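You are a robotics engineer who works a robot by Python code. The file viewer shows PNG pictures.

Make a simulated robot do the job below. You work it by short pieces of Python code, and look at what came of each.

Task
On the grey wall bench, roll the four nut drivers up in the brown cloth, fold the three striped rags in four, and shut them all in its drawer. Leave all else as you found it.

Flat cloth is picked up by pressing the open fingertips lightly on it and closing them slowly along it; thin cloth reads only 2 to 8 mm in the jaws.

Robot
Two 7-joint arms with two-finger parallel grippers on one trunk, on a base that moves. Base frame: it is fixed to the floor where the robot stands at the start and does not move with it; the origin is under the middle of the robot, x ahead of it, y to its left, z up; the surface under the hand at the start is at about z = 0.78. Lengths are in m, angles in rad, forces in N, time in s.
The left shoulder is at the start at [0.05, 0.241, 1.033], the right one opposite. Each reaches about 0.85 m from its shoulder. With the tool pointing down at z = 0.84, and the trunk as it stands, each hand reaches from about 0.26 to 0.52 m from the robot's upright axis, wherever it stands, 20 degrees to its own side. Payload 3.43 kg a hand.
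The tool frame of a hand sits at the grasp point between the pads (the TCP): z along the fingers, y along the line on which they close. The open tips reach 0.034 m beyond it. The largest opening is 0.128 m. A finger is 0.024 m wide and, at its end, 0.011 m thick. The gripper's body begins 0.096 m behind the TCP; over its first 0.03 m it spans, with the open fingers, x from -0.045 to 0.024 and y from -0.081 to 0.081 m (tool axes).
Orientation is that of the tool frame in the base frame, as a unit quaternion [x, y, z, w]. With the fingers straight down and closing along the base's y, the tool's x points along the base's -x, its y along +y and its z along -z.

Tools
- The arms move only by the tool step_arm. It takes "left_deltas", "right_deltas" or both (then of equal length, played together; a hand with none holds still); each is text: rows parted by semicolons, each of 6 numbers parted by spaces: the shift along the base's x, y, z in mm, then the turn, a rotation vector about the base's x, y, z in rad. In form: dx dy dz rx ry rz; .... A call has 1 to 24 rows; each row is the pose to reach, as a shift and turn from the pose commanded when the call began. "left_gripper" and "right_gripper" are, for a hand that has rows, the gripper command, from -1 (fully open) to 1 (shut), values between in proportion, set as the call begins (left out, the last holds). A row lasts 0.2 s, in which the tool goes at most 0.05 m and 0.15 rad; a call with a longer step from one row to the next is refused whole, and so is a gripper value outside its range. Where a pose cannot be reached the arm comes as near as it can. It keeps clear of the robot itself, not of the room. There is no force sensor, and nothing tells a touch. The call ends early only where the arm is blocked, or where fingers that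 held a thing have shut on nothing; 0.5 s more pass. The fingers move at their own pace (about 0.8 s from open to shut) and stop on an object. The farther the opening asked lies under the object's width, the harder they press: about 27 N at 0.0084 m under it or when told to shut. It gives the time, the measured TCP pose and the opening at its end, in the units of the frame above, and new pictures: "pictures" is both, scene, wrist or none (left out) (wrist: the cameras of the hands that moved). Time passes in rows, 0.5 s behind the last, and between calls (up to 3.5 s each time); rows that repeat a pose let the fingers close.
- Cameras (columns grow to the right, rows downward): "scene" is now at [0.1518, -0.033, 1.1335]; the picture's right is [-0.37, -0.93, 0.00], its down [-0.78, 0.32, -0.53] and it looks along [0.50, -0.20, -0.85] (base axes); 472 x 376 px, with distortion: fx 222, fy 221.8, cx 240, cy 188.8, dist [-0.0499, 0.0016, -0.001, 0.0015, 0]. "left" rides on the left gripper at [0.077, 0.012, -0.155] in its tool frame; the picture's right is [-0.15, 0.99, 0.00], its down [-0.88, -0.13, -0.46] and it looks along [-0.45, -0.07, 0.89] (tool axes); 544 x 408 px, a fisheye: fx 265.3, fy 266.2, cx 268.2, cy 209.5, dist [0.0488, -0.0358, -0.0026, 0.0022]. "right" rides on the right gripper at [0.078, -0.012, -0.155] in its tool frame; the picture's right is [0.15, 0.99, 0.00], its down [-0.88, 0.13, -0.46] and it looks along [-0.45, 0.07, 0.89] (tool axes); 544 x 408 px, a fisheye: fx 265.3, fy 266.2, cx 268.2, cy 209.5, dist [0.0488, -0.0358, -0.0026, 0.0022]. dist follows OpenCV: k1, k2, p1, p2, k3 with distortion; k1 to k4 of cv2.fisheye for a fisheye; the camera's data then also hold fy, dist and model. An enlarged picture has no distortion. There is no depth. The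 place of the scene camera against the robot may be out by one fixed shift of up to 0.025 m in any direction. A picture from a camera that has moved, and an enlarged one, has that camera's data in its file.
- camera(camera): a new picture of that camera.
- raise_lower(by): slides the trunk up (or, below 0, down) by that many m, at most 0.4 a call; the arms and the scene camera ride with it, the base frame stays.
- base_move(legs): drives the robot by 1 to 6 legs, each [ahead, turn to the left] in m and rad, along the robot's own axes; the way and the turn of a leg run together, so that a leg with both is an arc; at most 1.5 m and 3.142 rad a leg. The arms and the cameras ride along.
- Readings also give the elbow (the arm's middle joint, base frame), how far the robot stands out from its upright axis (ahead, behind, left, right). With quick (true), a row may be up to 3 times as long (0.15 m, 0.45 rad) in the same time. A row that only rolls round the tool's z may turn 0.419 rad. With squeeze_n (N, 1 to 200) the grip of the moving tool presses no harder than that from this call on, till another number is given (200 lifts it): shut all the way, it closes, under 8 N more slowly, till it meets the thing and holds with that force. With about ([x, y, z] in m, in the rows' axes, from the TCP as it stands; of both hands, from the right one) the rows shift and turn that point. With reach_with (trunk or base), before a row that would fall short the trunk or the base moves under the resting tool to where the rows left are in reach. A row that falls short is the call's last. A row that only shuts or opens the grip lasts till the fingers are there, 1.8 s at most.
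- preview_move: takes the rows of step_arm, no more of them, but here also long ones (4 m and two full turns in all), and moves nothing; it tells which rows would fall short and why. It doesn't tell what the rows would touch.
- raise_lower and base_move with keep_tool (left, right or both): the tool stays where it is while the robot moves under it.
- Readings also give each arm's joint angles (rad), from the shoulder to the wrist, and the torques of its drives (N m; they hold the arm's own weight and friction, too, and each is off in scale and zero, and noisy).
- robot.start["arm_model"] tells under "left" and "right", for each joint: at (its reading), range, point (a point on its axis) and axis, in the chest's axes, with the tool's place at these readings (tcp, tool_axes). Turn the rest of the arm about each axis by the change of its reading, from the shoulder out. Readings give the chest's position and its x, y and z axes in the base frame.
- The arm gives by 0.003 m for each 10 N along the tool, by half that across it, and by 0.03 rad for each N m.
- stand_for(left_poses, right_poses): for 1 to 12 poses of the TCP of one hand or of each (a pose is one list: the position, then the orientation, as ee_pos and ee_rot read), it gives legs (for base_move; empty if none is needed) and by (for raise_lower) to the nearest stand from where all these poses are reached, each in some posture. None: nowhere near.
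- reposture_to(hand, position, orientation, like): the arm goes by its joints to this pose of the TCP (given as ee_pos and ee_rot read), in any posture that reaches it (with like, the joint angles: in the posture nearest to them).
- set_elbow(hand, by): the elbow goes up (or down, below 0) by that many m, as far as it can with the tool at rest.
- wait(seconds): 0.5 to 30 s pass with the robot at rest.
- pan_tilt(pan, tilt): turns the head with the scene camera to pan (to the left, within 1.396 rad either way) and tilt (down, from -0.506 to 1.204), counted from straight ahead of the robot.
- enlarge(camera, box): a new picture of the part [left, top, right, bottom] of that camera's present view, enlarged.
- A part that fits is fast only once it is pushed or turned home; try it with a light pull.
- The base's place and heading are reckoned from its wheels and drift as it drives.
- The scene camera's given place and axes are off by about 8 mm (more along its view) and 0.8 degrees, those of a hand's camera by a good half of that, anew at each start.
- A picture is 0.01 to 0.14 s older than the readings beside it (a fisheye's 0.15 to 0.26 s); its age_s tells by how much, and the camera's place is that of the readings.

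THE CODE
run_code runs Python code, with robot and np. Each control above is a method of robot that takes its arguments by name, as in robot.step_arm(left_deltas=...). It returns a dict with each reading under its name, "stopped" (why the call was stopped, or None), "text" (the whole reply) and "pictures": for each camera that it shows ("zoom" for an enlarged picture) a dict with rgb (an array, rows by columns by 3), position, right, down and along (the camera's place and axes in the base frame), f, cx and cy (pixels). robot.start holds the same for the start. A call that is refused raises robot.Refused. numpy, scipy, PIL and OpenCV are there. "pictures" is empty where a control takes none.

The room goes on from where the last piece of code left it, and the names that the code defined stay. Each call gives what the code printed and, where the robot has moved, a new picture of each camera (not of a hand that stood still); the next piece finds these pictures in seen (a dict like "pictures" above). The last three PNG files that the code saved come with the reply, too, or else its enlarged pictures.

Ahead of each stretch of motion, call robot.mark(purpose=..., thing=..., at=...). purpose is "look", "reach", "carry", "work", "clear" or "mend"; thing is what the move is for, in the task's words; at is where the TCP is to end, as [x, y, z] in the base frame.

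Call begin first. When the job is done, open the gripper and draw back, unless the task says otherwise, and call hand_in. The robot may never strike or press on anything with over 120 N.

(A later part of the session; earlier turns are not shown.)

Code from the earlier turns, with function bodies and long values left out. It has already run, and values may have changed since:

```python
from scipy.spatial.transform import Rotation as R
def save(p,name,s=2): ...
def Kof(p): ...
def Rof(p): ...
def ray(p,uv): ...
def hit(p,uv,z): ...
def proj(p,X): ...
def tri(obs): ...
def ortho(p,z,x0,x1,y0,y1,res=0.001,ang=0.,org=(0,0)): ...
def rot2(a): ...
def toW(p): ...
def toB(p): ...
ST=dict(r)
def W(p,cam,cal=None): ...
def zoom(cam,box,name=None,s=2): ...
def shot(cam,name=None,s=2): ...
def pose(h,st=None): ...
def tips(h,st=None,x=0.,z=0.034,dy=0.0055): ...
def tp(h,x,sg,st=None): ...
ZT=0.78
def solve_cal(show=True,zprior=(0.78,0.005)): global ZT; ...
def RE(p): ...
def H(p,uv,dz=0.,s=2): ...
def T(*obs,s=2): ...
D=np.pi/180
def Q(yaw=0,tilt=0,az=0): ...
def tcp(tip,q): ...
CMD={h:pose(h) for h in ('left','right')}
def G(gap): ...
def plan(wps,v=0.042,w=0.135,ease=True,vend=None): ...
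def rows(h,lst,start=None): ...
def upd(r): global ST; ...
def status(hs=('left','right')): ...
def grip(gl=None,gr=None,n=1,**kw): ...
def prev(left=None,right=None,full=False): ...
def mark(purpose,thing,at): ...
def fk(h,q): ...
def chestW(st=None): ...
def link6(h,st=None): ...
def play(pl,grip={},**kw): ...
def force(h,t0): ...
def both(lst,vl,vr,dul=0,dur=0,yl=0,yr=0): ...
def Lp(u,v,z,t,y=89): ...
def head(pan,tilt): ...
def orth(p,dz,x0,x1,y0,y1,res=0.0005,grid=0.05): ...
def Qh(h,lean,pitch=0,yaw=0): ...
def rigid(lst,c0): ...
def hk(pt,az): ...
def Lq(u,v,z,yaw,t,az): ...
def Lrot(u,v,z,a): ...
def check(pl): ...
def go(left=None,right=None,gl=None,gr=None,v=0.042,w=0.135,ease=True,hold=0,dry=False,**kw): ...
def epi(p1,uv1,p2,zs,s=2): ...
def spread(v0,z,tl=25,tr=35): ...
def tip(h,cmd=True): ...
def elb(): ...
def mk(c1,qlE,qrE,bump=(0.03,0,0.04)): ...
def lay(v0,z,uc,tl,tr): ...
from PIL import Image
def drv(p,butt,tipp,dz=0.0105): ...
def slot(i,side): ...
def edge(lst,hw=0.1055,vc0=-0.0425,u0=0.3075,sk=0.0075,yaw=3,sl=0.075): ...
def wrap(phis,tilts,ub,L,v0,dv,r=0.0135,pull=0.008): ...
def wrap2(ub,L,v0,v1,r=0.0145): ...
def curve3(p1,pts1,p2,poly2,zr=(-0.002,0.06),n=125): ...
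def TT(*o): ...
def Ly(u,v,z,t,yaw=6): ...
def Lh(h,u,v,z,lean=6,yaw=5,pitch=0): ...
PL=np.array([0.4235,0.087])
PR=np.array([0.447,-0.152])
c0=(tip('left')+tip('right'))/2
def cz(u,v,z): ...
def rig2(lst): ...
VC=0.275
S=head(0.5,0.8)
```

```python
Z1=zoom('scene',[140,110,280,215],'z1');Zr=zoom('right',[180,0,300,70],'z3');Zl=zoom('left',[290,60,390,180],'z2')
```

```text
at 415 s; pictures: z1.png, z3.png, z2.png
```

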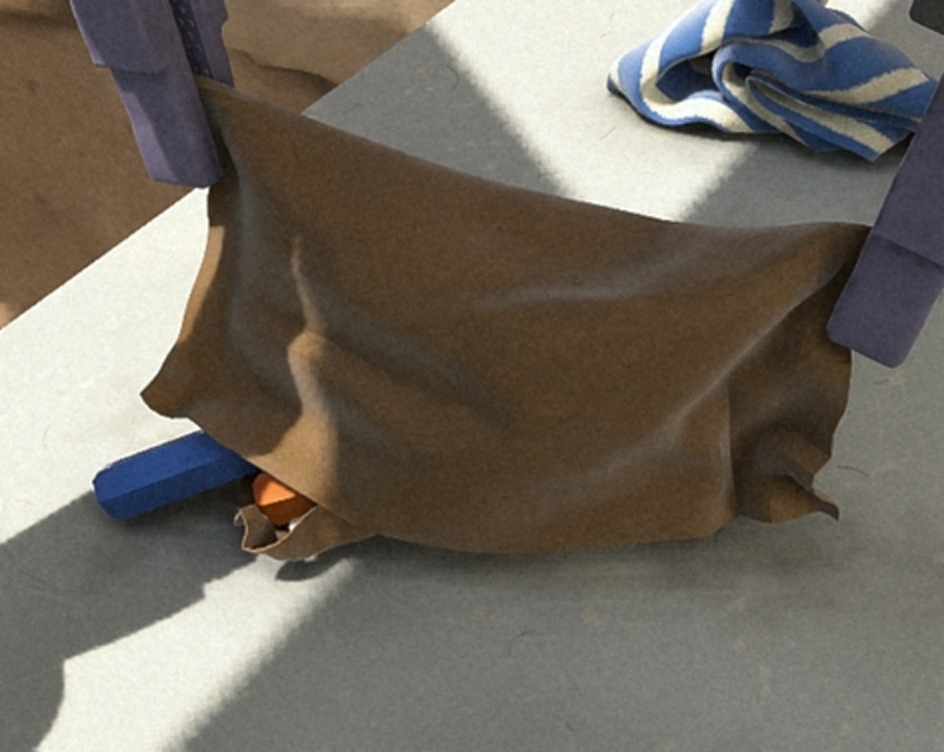

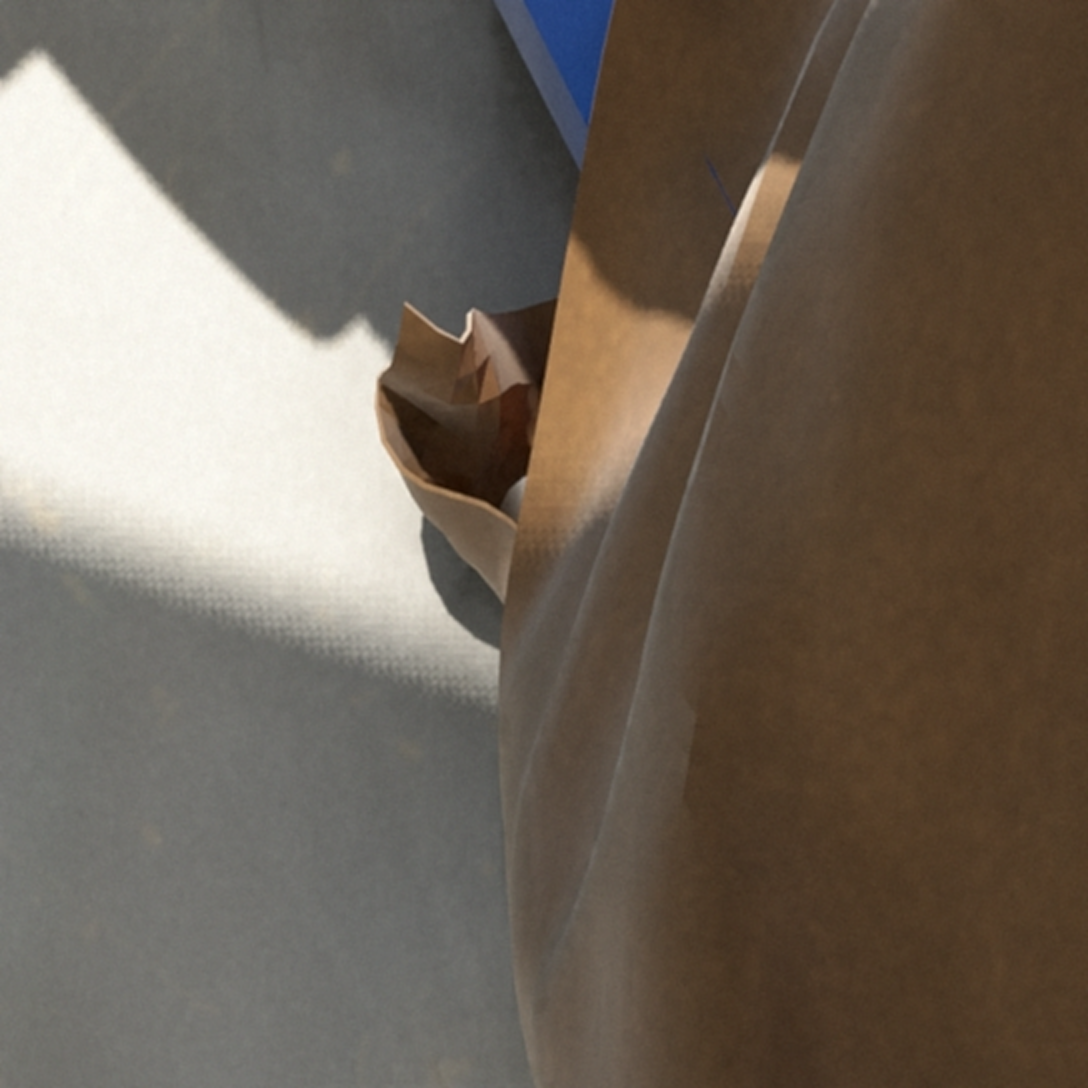

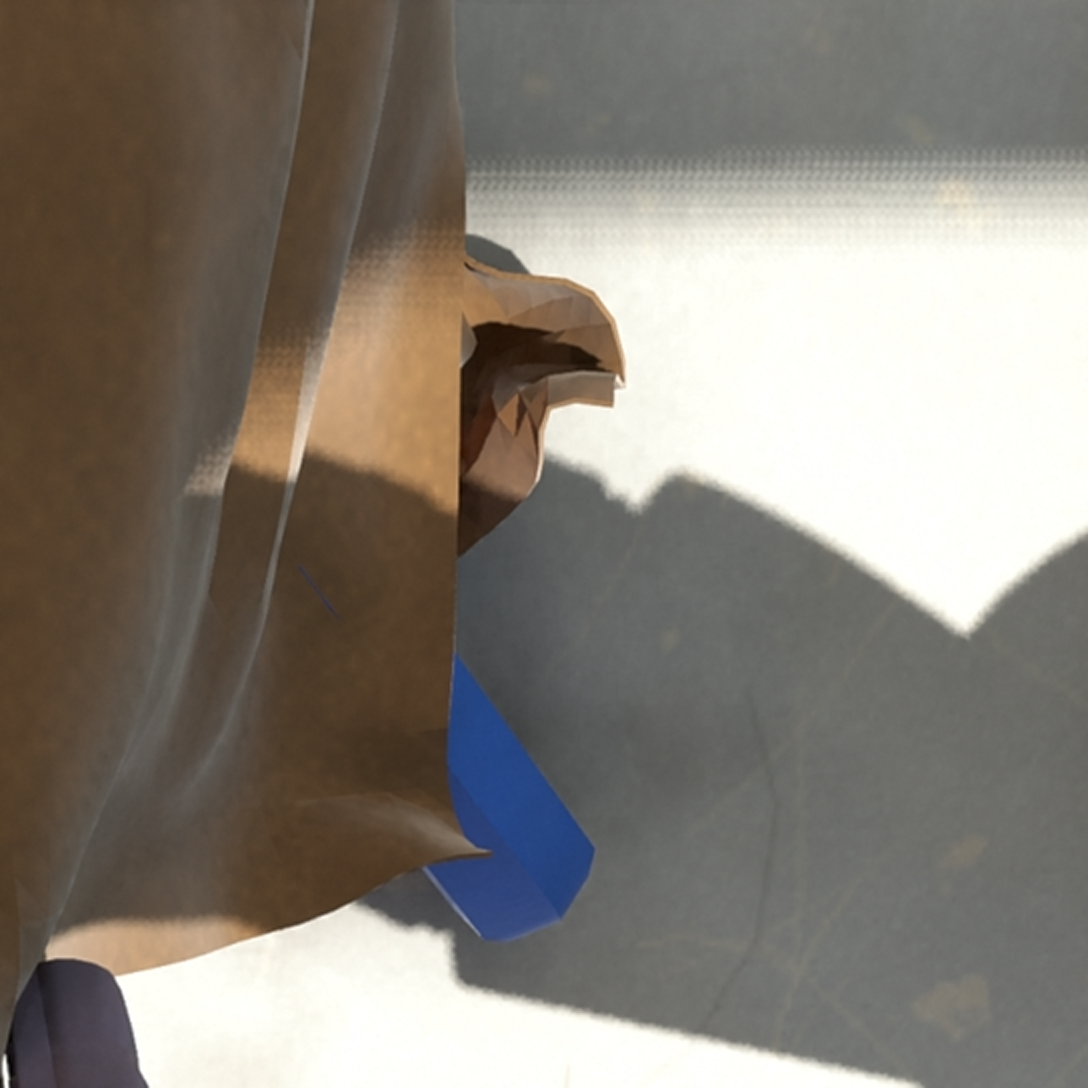

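```python
print('blue butt',TT((Z1,(108,497)),(Zl,(530,900))))
print('flap corner',TT((Z1,(243,515)),(Zr,(405,303)),(Zl,(614,404))))
print('tail L',TT((Z1,(143,397)),(Zl,(492,853))))
print('blue dir',H(Zl,(440,740),0.02))
for v in (0.17,0.15,0.13):
    for u in (0.40,0.44):
        print(u,v);prev(right=[Lq(0.45,0.13,0.06,-30,0,0),Lq(u,v,0.002,0,0,0)])
```

```text
blue butt (array([0.3744, 0.3992, 0.005 ]), array([0.5, 0.5]))
flap corner (array([0.3765, 0.3337, 0.0252]), array([0.9, 0.8, 0.9]))
tail L (array([0.3916, 0.3845, 0.045 ]), array([0.6, 0.6]))
blue dir [[0.3927 0.3744 0.7986]]
0.4 0.17
right hand would fall short: row 2 (row 2: the arm would meet the robot's body; short by 0.032 m and 0.209 rad; no clear posture reaches the last pose from here; it does with the tool turned by [0.244, 0.105, 0.0] rad about the base axes; with reach_with the robot looks for a place from which the rows are in reach)
0.44 0.17
right hand would fall short: row 2 (row 2: the arm would meet the robot's body; short by 0.053 m and 0.384 rad; no clear posture reaches the last pose from here; it does with the base 0.1 m ahead and 0.0 to the left; it does with the tool turned by [0.244, -0.105, 0.0] rad about the base axes; with reach_with the robot looks for a place from which the rows are in reach)
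0.4 0.15
every row is in reach
0.44 0.15
right hand would fall short: row 2 (row 2: the arm would meet the robot's body; short by 0.016 m and 0.122 rad; no clear posture reaches the last pose from here; it does with the base 0.1 m ahead and 0.0 to the left; it does with the tool turned by [0.244, -0.105, 0.0] rad about the base axes; with reach_with the robot looks for a place from which the rows are in reach)
0.4 0.13
every row is in reach
0.44 0.13
every row is in reach
at 415 s; pictures: scene
```

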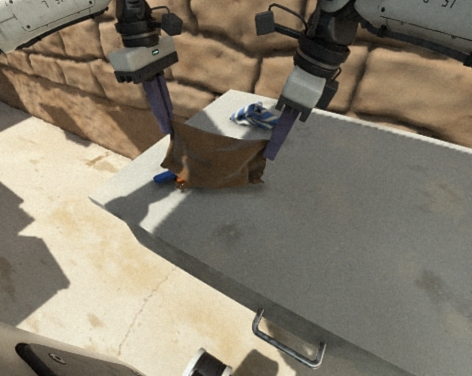

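```python
pth=rig2([(cz(0.505,0.225,0.085),-2,10,0),(cz(0.535,0.205,0.036),-4,8,0)])
mark('mend','brown cloth, set down to be rolled again',[0.54,0.085,ZT+0.07])
go(**pth,v=0.018)
grip(gl=0.03,gr=0.03,squeeze_n=200)
go(left=[Lh('left',0.53,0.335,0.09,4,3),Lq(0.49,0.36,0.11,45,0,0)],right=[Lh('right',0.538,0.075,0.09,12,3),Lq(0.49,0.05,0.11,-40,0,0)])
status();elb()
S=head(0.35,0.8);Z1=zoom('scene',[130,110,330,260],'z1');Rr=shot('right','r');Ll=shot('left','l')
```

```text
left pos [0.4902 0.3606 0.9222] err mm [ 0.2  0.6 -0.4] rot err 0.003 gap 0.0295 q [1.943, 0.895, -1.744, 1.356, -1.372, 1.738, -1.902]
right pos [0.4907 0.0491 0.9224] err mm [ 0.7 -0.9 -0.2] rot err 0.004 gap 0.0302 q [1.974, -0.105, -1.854, 0.911, -1.056, 1.576, -1.48]
t 420.9 chest z 1.0319
elbows [0.2169 0.4733 1.105 ] [ 0.305 -0.187  1.147]
at 422 s; pictures: scene, right, left, z1.png, r.png, l.png
```

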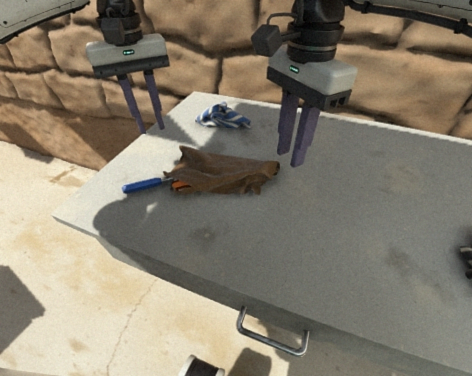

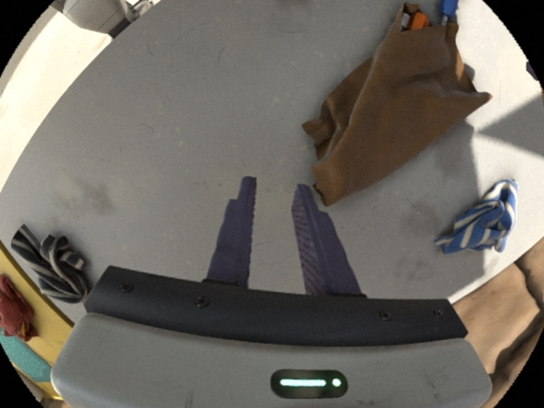

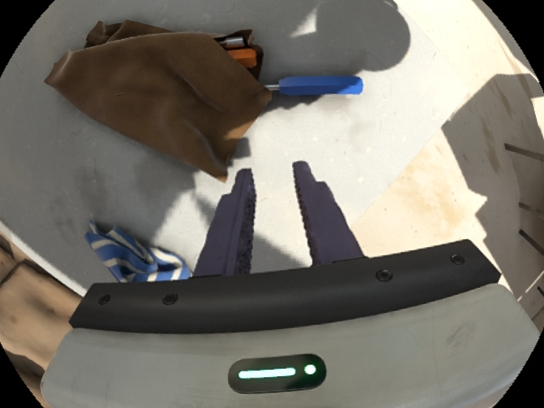

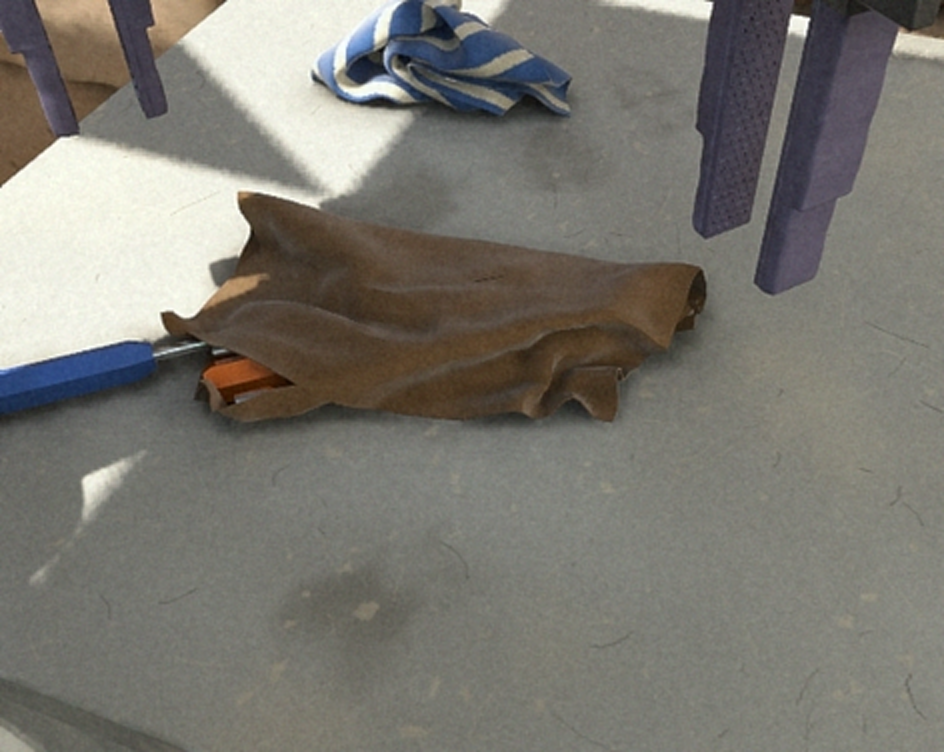

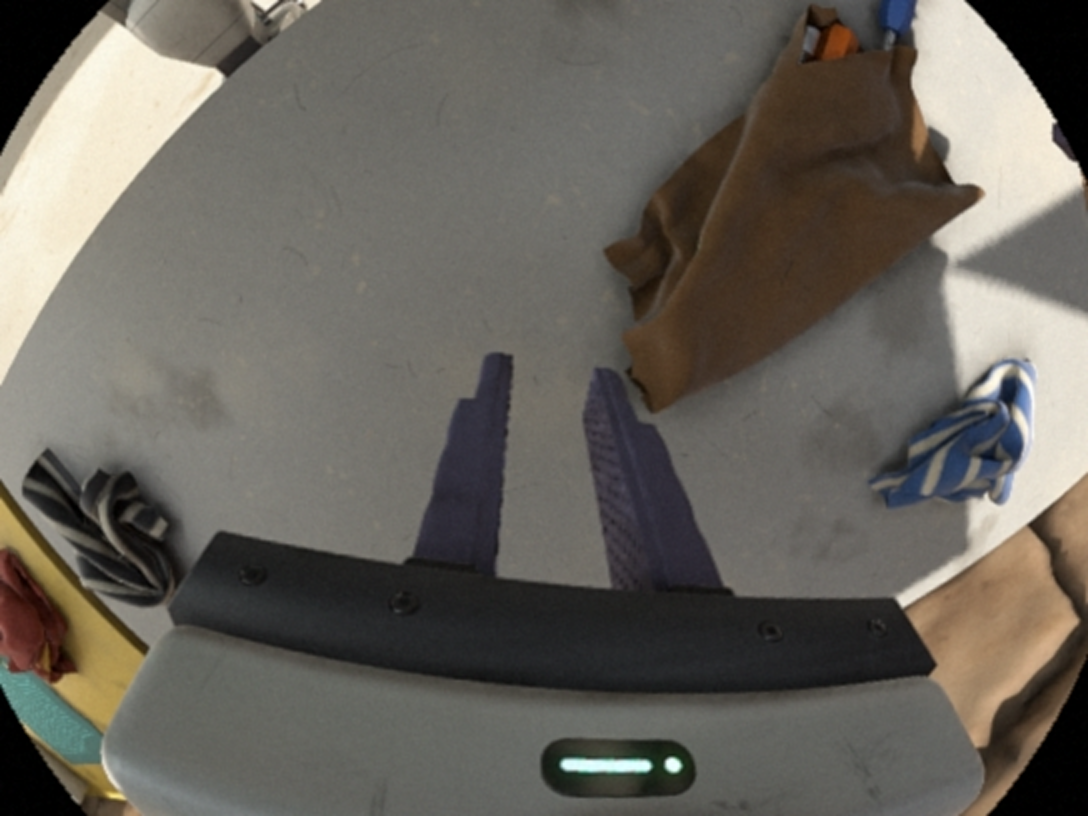

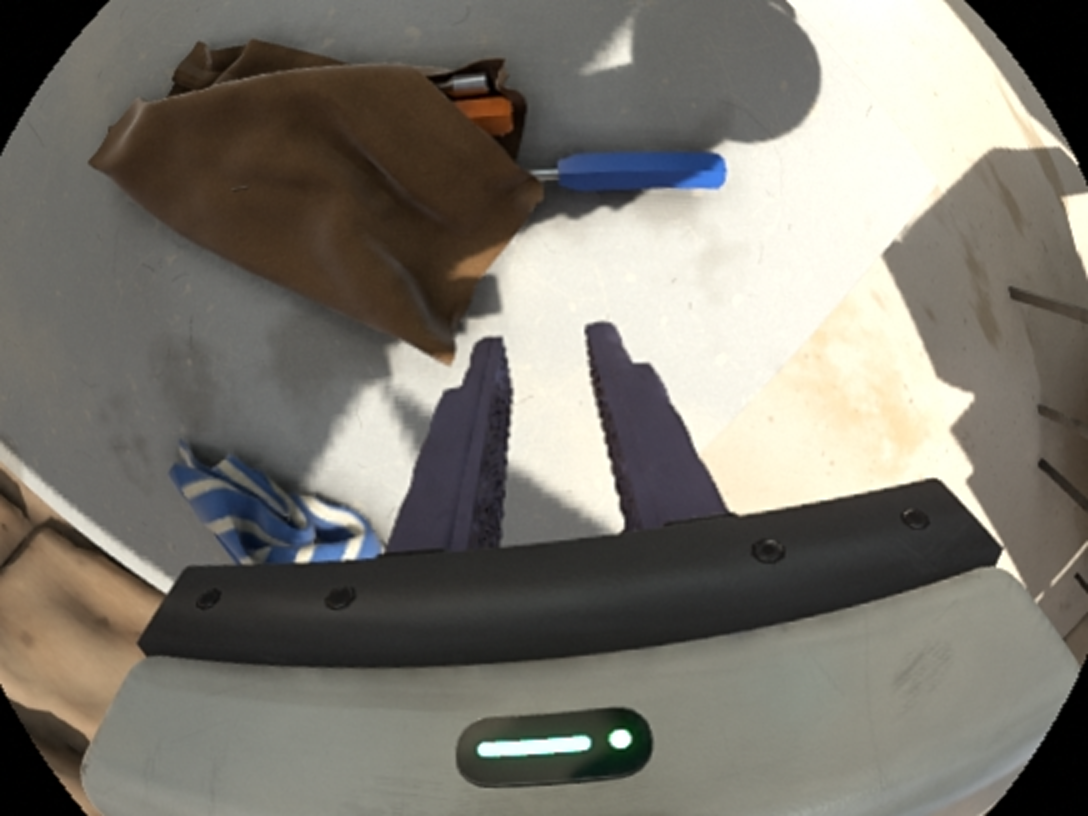

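```python
A1=zoom('scene',[150,158,195,198],'z1');A2=zoom('left',[235,65,295,125],'z2');A3=zoom('right',[415,0,475,60],'z3')
```

```text
at 422 s; pictures: z1.png, z2.png, z3.png
```

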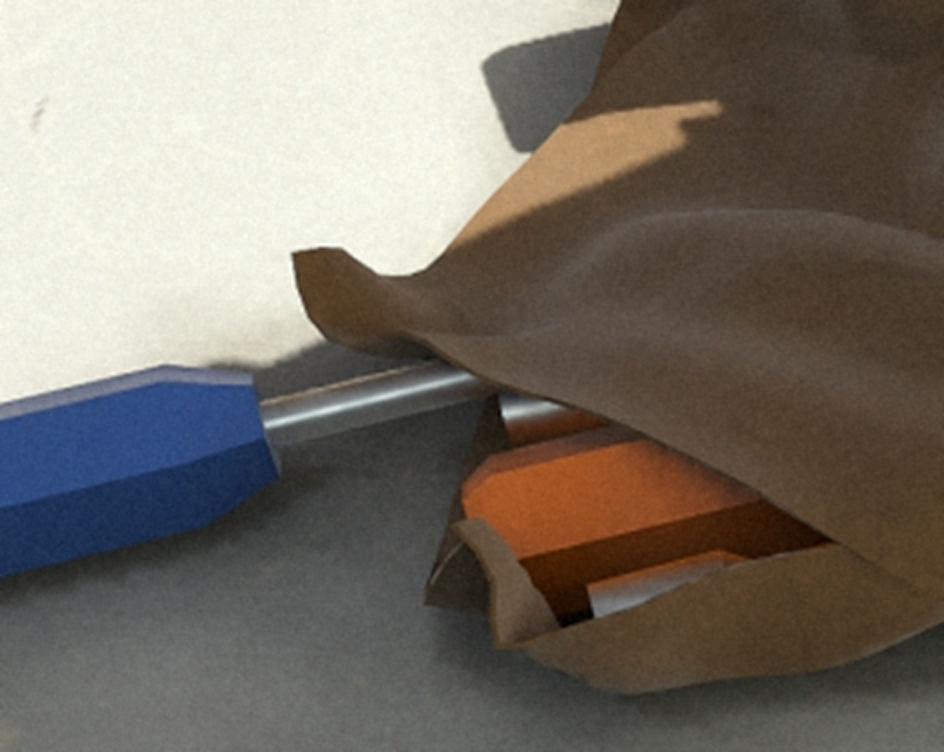

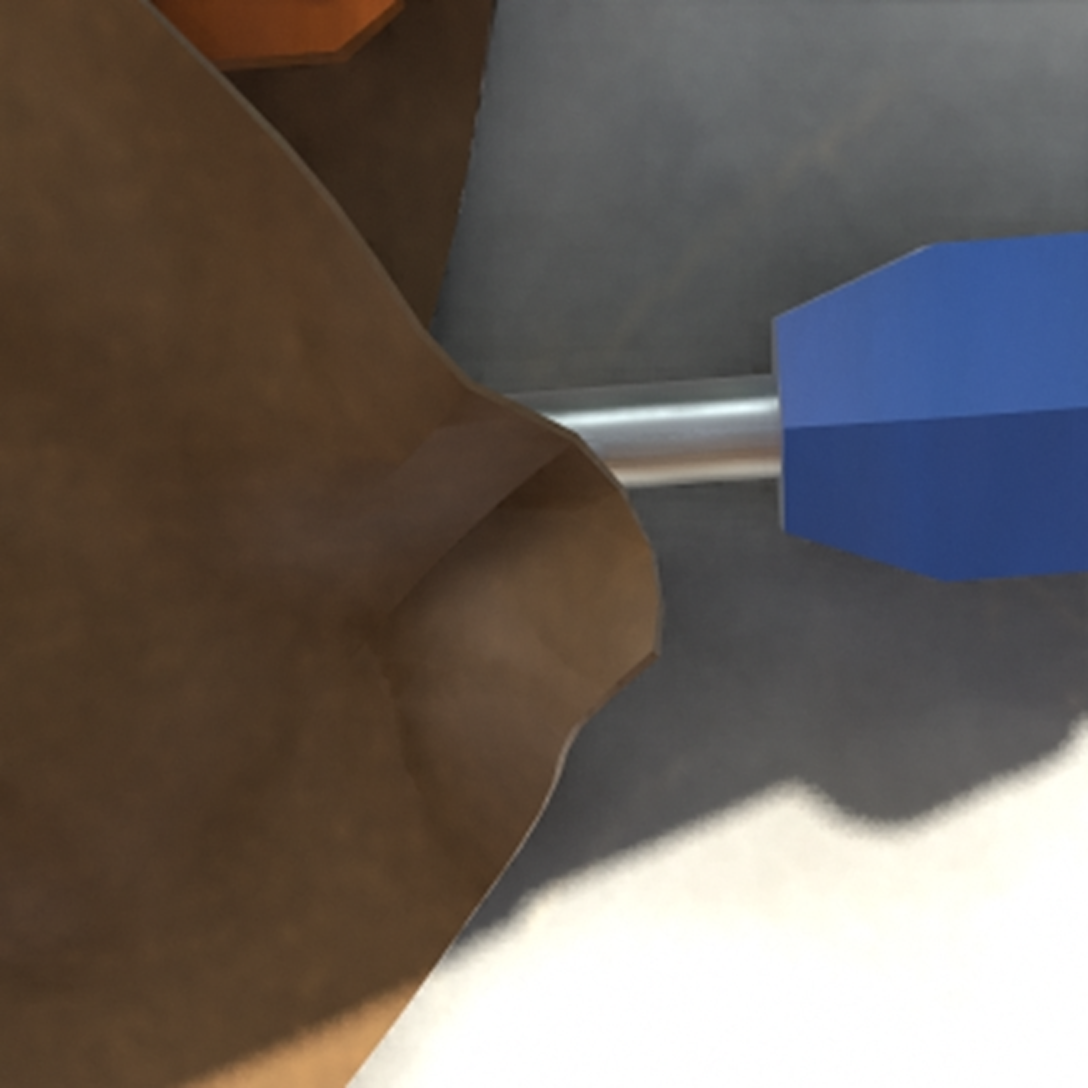

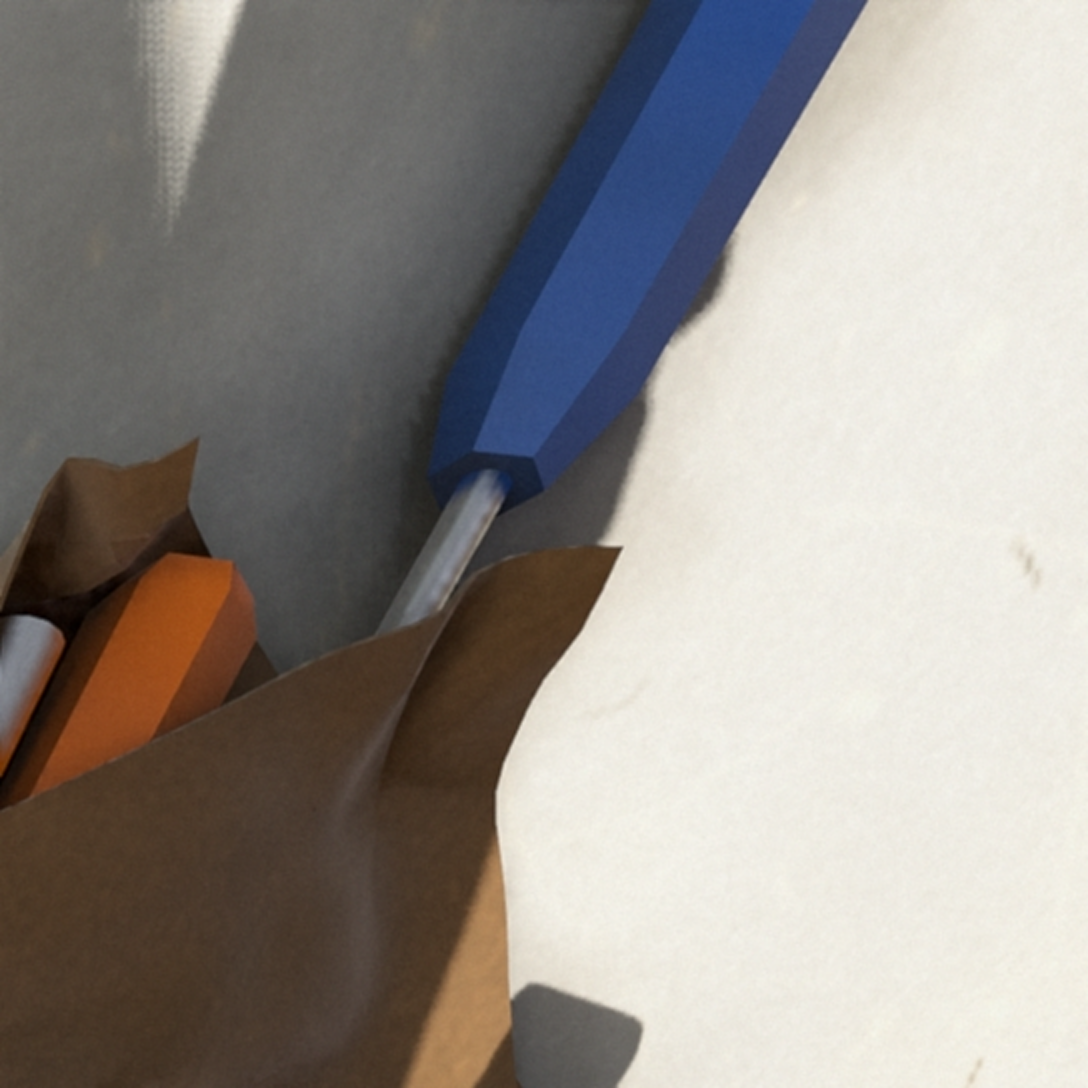

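```python
B1=zoom('scene',[232,168,280,206],'z1');B2=zoom('right',[292,90,362,160],'z2');B3=zoom('left',[75,5,145,65],'z3')
```

```text
at 422 s; pictures: z1.png, z2.png, z3.png
```

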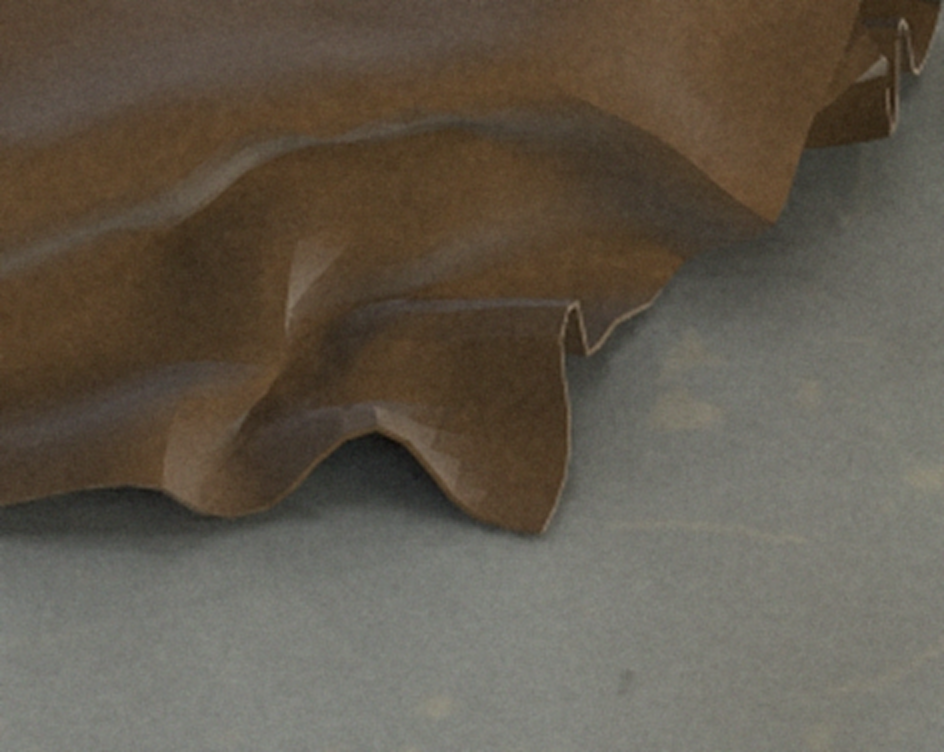

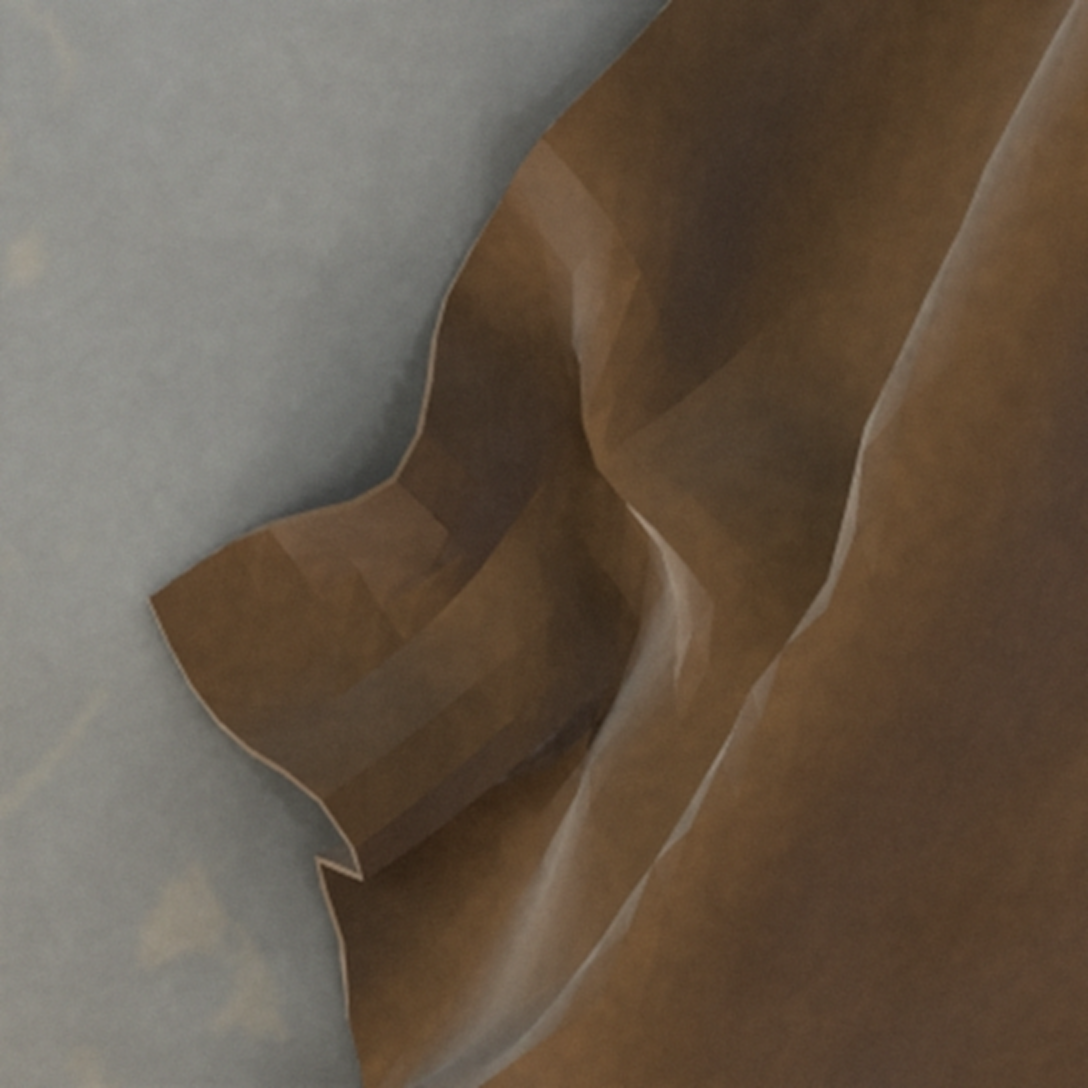

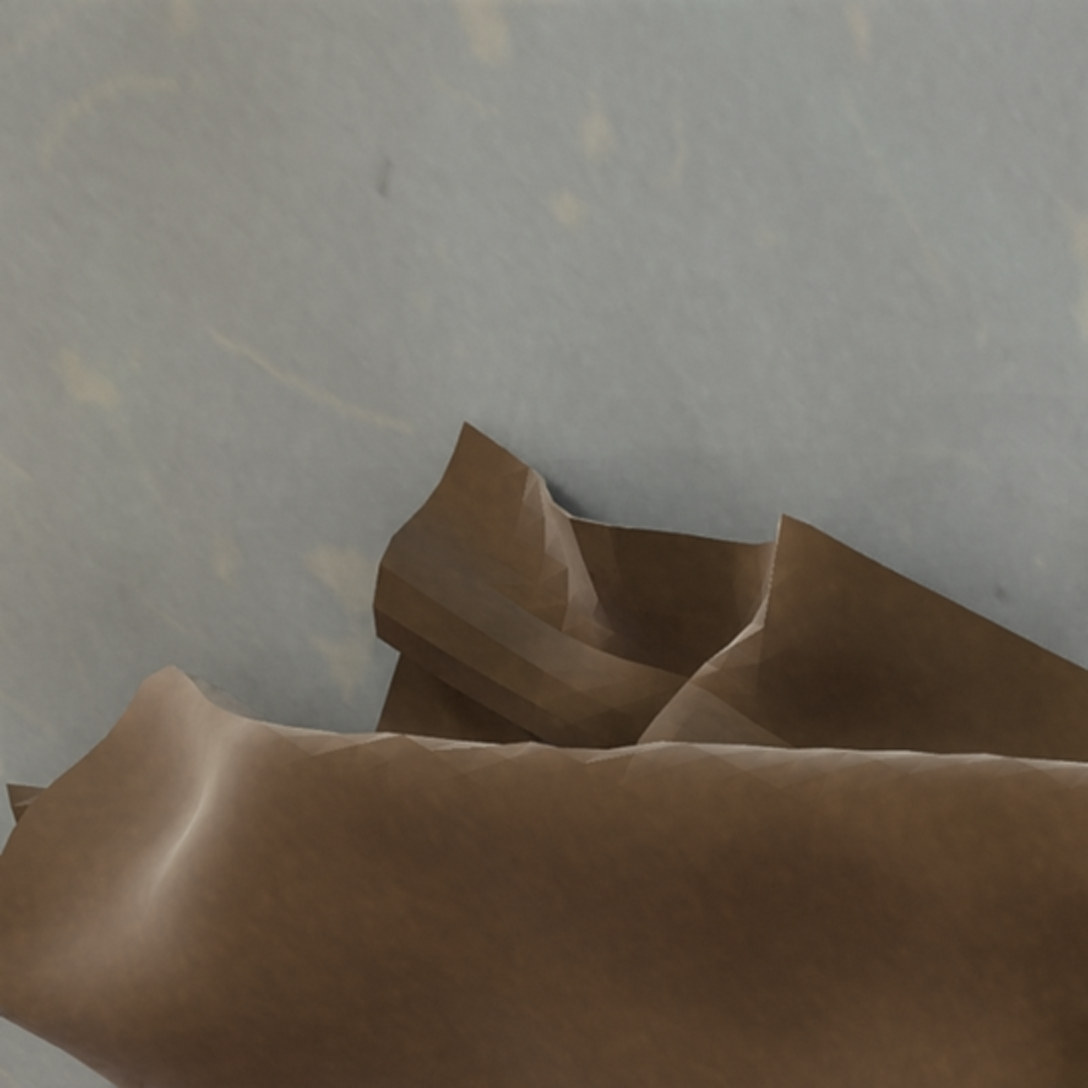

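```python
print('L corner',TT((A1,(294,254)),(A2,(657,657)),(A3,(621,547))))
print('L kink',TT((A1,(435,350)),(A2,(473,387)),(A3,(440,612))))
print('L valley',TT((A1,(420,272)),(A3,(497,795))))
print('blue neck',TT((A1,(268,420)),(A2,(779,430)),(A3,(488,485))))
print('R corner',TT((B1,(545,533)),(B2,(150,598)),(B3,(465,422))))
print('R ridge(side)',TT((B1,(577,302)),(B2,(361,878)),(B3,(377,637))))
print('R side valley',TT((B1,(588,353)),(B2,(318,857))))
print('R ridge(end)',TT((B1,(377,430)),(B2,(398,478)),(B3,(530,467))))
print('R ridge2',TT((B1,(163,490)),(B2,(545,135)),(B3,(780,514))))
im=orth(Z1,0.012,0.33,0.62,0.02,0.44,res=0.0004);Image.fromarray(im).save('o.png')
```

```text
L corner (array([0.4491, 0.3303, 0.0241]), array([0.5, 0.4, 0.4]))
L kink (array([0.4444, 0.3112, 0.0185]), array([2.4, 0.7, 1.9]))
L valley (array([ 0.4733,  0.3344, -0.0015]), array([0.1, 0.1]))
blue neck (array([0.4345, 0.3293, 0.0082]), array([0.4, 0.3, 0.5]))
R corner (array([ 0.4769,  0.0974, -0.0004]), array([0.7, 0.6, 0.5]))
R ridge(side) (array([0.5034, 0.1018, 0.0108]), array([0.9, 0.4, 0.6]))
R side valley (array([0.5028, 0.1001, 0.0026]), array([0.3, 0.3]))
R ridge(end) (array([0.4746, 0.1169, 0.0142]), array([2.2, 2.1, 1.6]))
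R ridge2 (array([0.4608, 0.1384, 0.0085]), array([0.9, 0.7, 0.7]))
at 422 s; pictures: o.png
```

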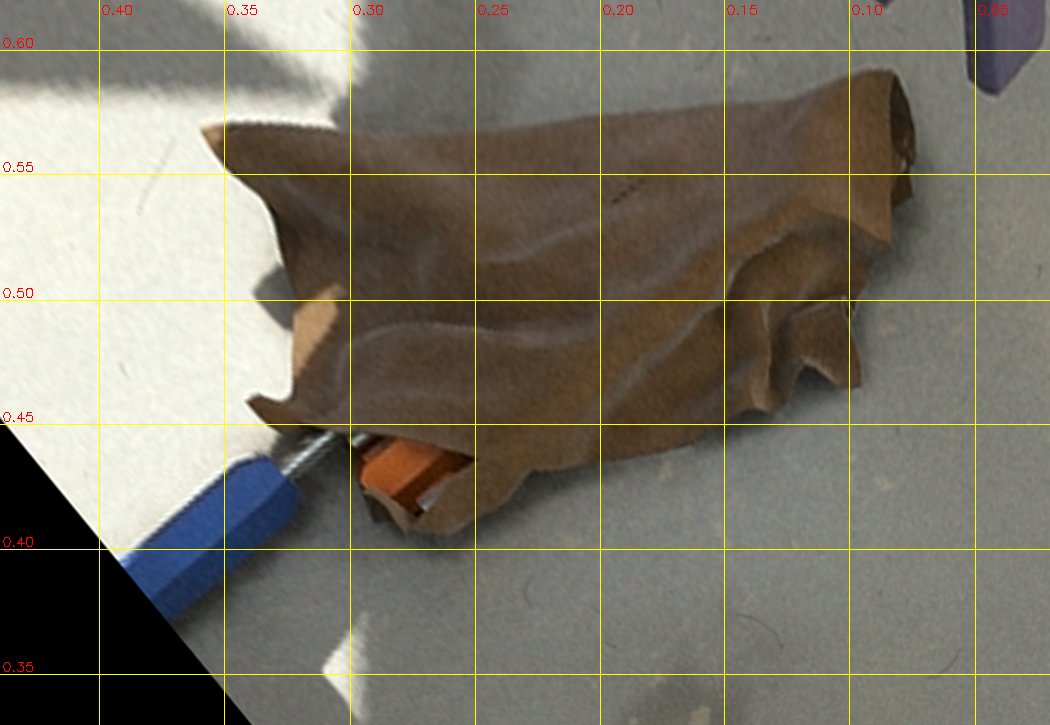

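```python
print('side');curve3(A1,[(343,248),(385,275),(420,272),(450,245),(520,170),(565,122)],A2,[(657,657),(580,725),(545,810),(470,920),(400,1020),(350,1087)])
print('end');curve3(A1,[(305,312),(330,340),(375,356),(435,352),(500,385),(600,418)],A2,[(657,657),(661,600),(650,535),(625,485),(578,435),(473,387),(430,335),(340,208),(225,72),(155,0)])
print('R end');curve3(B1,[(480,520),(440,478),(410,445),(377,430),(335,445),(295,490),(260,512),(215,516),(163,490),(100,487)],B2,[(150,598),(225,548),(275,525),(350,502),(398,478),(420,432),(432,360),(447,295),(510,190),(545,135),(668,0)])
```

```text
side
(343, 248) [0.4552 0.3286 0.02  ] px 1.3 sens 19.1 px/mm
(385, 275) [0.4626 0.3304 0.0085] px 0.1 sens 19.9 px/mm
(420, 272) [0.469  0.3305 0.0035] px 3.1 sens 19.5 px/mm
(450, 245) [0.4764 0.3309 0.002 ] px 2.8 sens 18.4 px/mm
(520, 170) [0.4888 0.3265 0.0065] px 79.0 sens 15.5 px/mm
(565, 122) [0.4939 0.3211 0.0125] px 195.7 sens 13.2 px/mm
end
(305, 312) [0.4457 0.3289 0.017 ] px 16.6 sens 14.2 px/mm
(330, 340) [0.4435 0.3242 0.0155] px 1.2 sens 14.8 px/mm
(375, 356) [0.4425 0.3168 0.016 ] px 3.4 sens 14.8 px/mm
(435, 352) [0.4427 0.3072 0.0195] px 2.1 sens 16.2 px/mm
(500, 385) [0.4403 0.2963 0.0195] px 3.2 sens 19.6 px/mm
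(600, 418) [0.4406 0.2825 0.018 ] px 48.8 sens 22.9 px/mm
R end
(480, 520) [ 0.4768  0.1055 -0.002 ] px 9.8 sens 11.2 px/mm
(440, 478) [0.4775 0.1109 0.0025] px 1.5 sens 10.7 px/mm
(410, 445) [0.4777 0.1147 0.0065] px 2.2 sens 10.0 px/mm
(377, 430) [0.4778 0.1188 0.0075] px 0.5 sens 9.6 px/mm
(335, 445) [0.4743 0.1227 0.007 ] px 1.0 sens 9.7 px/mm
(295, 490) [0.4713 0.1265 0.001 ] px 0.9 sens 10.5 px/mm
(260, 512) [ 0.4689  0.1299 -0.0015] px 0.4 sens 11.1 px/mm
(215, 516) [ 0.4661  0.1345 -0.001 ] px 0.6 sens 11.4 px/mm
(163, 490) [0.4619 0.1393 0.006 ] px 1.7 sens 11.6 px/mm
(100, 487) [0.4594 0.1461 0.0065] px 2.1 sens 11.8 px/mm
at 422 s; pictures: none, as the robot has not moved
```

```python
nb=np.array([0.4345,0.3293]); b2=H(Ll,(724,171),0.0108).ravel()[:2]; dB=(nb-b2)/np.linalg.norm(nb-b2); azB=np.degrees(np.arctan2(dB[1],dB[0])); print(b2,np.linalg.norm(nb-b2),azB)
g=b2+dB*0.048; yB=azB+180
mark('mend','blue nut driver, out of the cloth',[g[0],g[1],ZT+0.038])
go(left=[Lq(g[0]+0.02,g[1],0.075,yB-25,0,0),Lq(g[0],g[1],0.04,yB,0,0),Lq(g[0],g[1],0.004,yB,0,0)],gl=0.042,v=[0.045,0.04,0.025],w=0.145)
grip(gl=0,squeeze_n=200);print(ST['left_finger_gap'])
g2=g-dB*0.075
go(left=[Lq(*(g-dB*0.02),0.007,yB,0,0),Lq(*g2,0.008,yB,0,0)],v=0.02)
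status(['left'])
```

```text
[0.3766 0.3958] 0.088159266111778 -48.934474651798425
0.0216
left pos [0.3584 0.4158 0.8206] err mm [-0.5 -0.3  0. ] rot err 0.000 gap 0.0216 q [1.944, 1.407, -1.899, 1.932, -1.501, 1.588, -0.34]
t 427.3 chest z 1.031
at 427 s; pictures: scene, left
```

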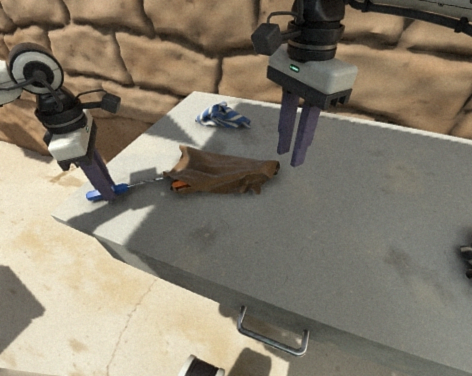

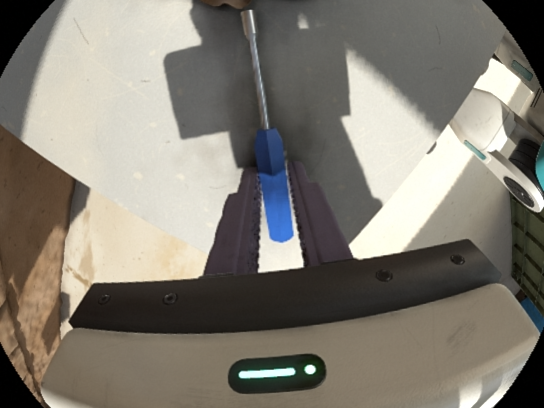

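```python
BLUE=np.array([0.315,0.40])
go(left=[Lq(0.338,0.425,0.012,yB-15,0,0),Lq(BLUE[0],BLUE[1],0.012,90,0,0),Lq(BLUE[0],BLUE[1],0.0045,90,0,0)],v=[0.03,0.03,0.015])
grip(gl=0.034)
mark('reach','outer corners of the brown cloth',[0.455,0.31,ZT+0.08])
go(left=[Lq(BLUE[0],BLUE[1],0.04,88,0,0),Lq(0.39,0.36,0.06,45,0,0),Lq(0.455,0.315,0.05,5,0,0)],right=[Lq(0.49,0.06,0.10,-34,0,0),Lq(0.485,0.085,0.075,-15,0,0),Lq(0.48,0.11,0.05,10,4,90)],w=0.145)
status();elb()
A1=zoom('scene',[150,158,195,198],'z1');A2=zoom('left',[215,110,325,220],'z2');B2=zoom('right',[215,110,335,230],'z3')
```

```text
left pos [0.4556 0.3146 0.862 ] err mm [ 0.6 -0.4 -0.6] rot err 0.008 gap 0.0346 q [1.885, 0.948, -1.799, 1.634, -1.386, 1.597, -2.395]
right pos [0.4801 0.1067 0.8625] err mm [ 0.1 -0.9  0. ] rot err 0.003 gap 0.0302 q [1.822, -0.194, -1.784, 0.887, -1.18, 1.47, -2.272]
t 432.7 chest z 1.032
elbows [0.2091 0.4841 1.089 ] [ 0.3135 -0.1607  1.103 ]
at 433 s; pictures: scene, right, left, z1.png, z2.png, z3.png
```

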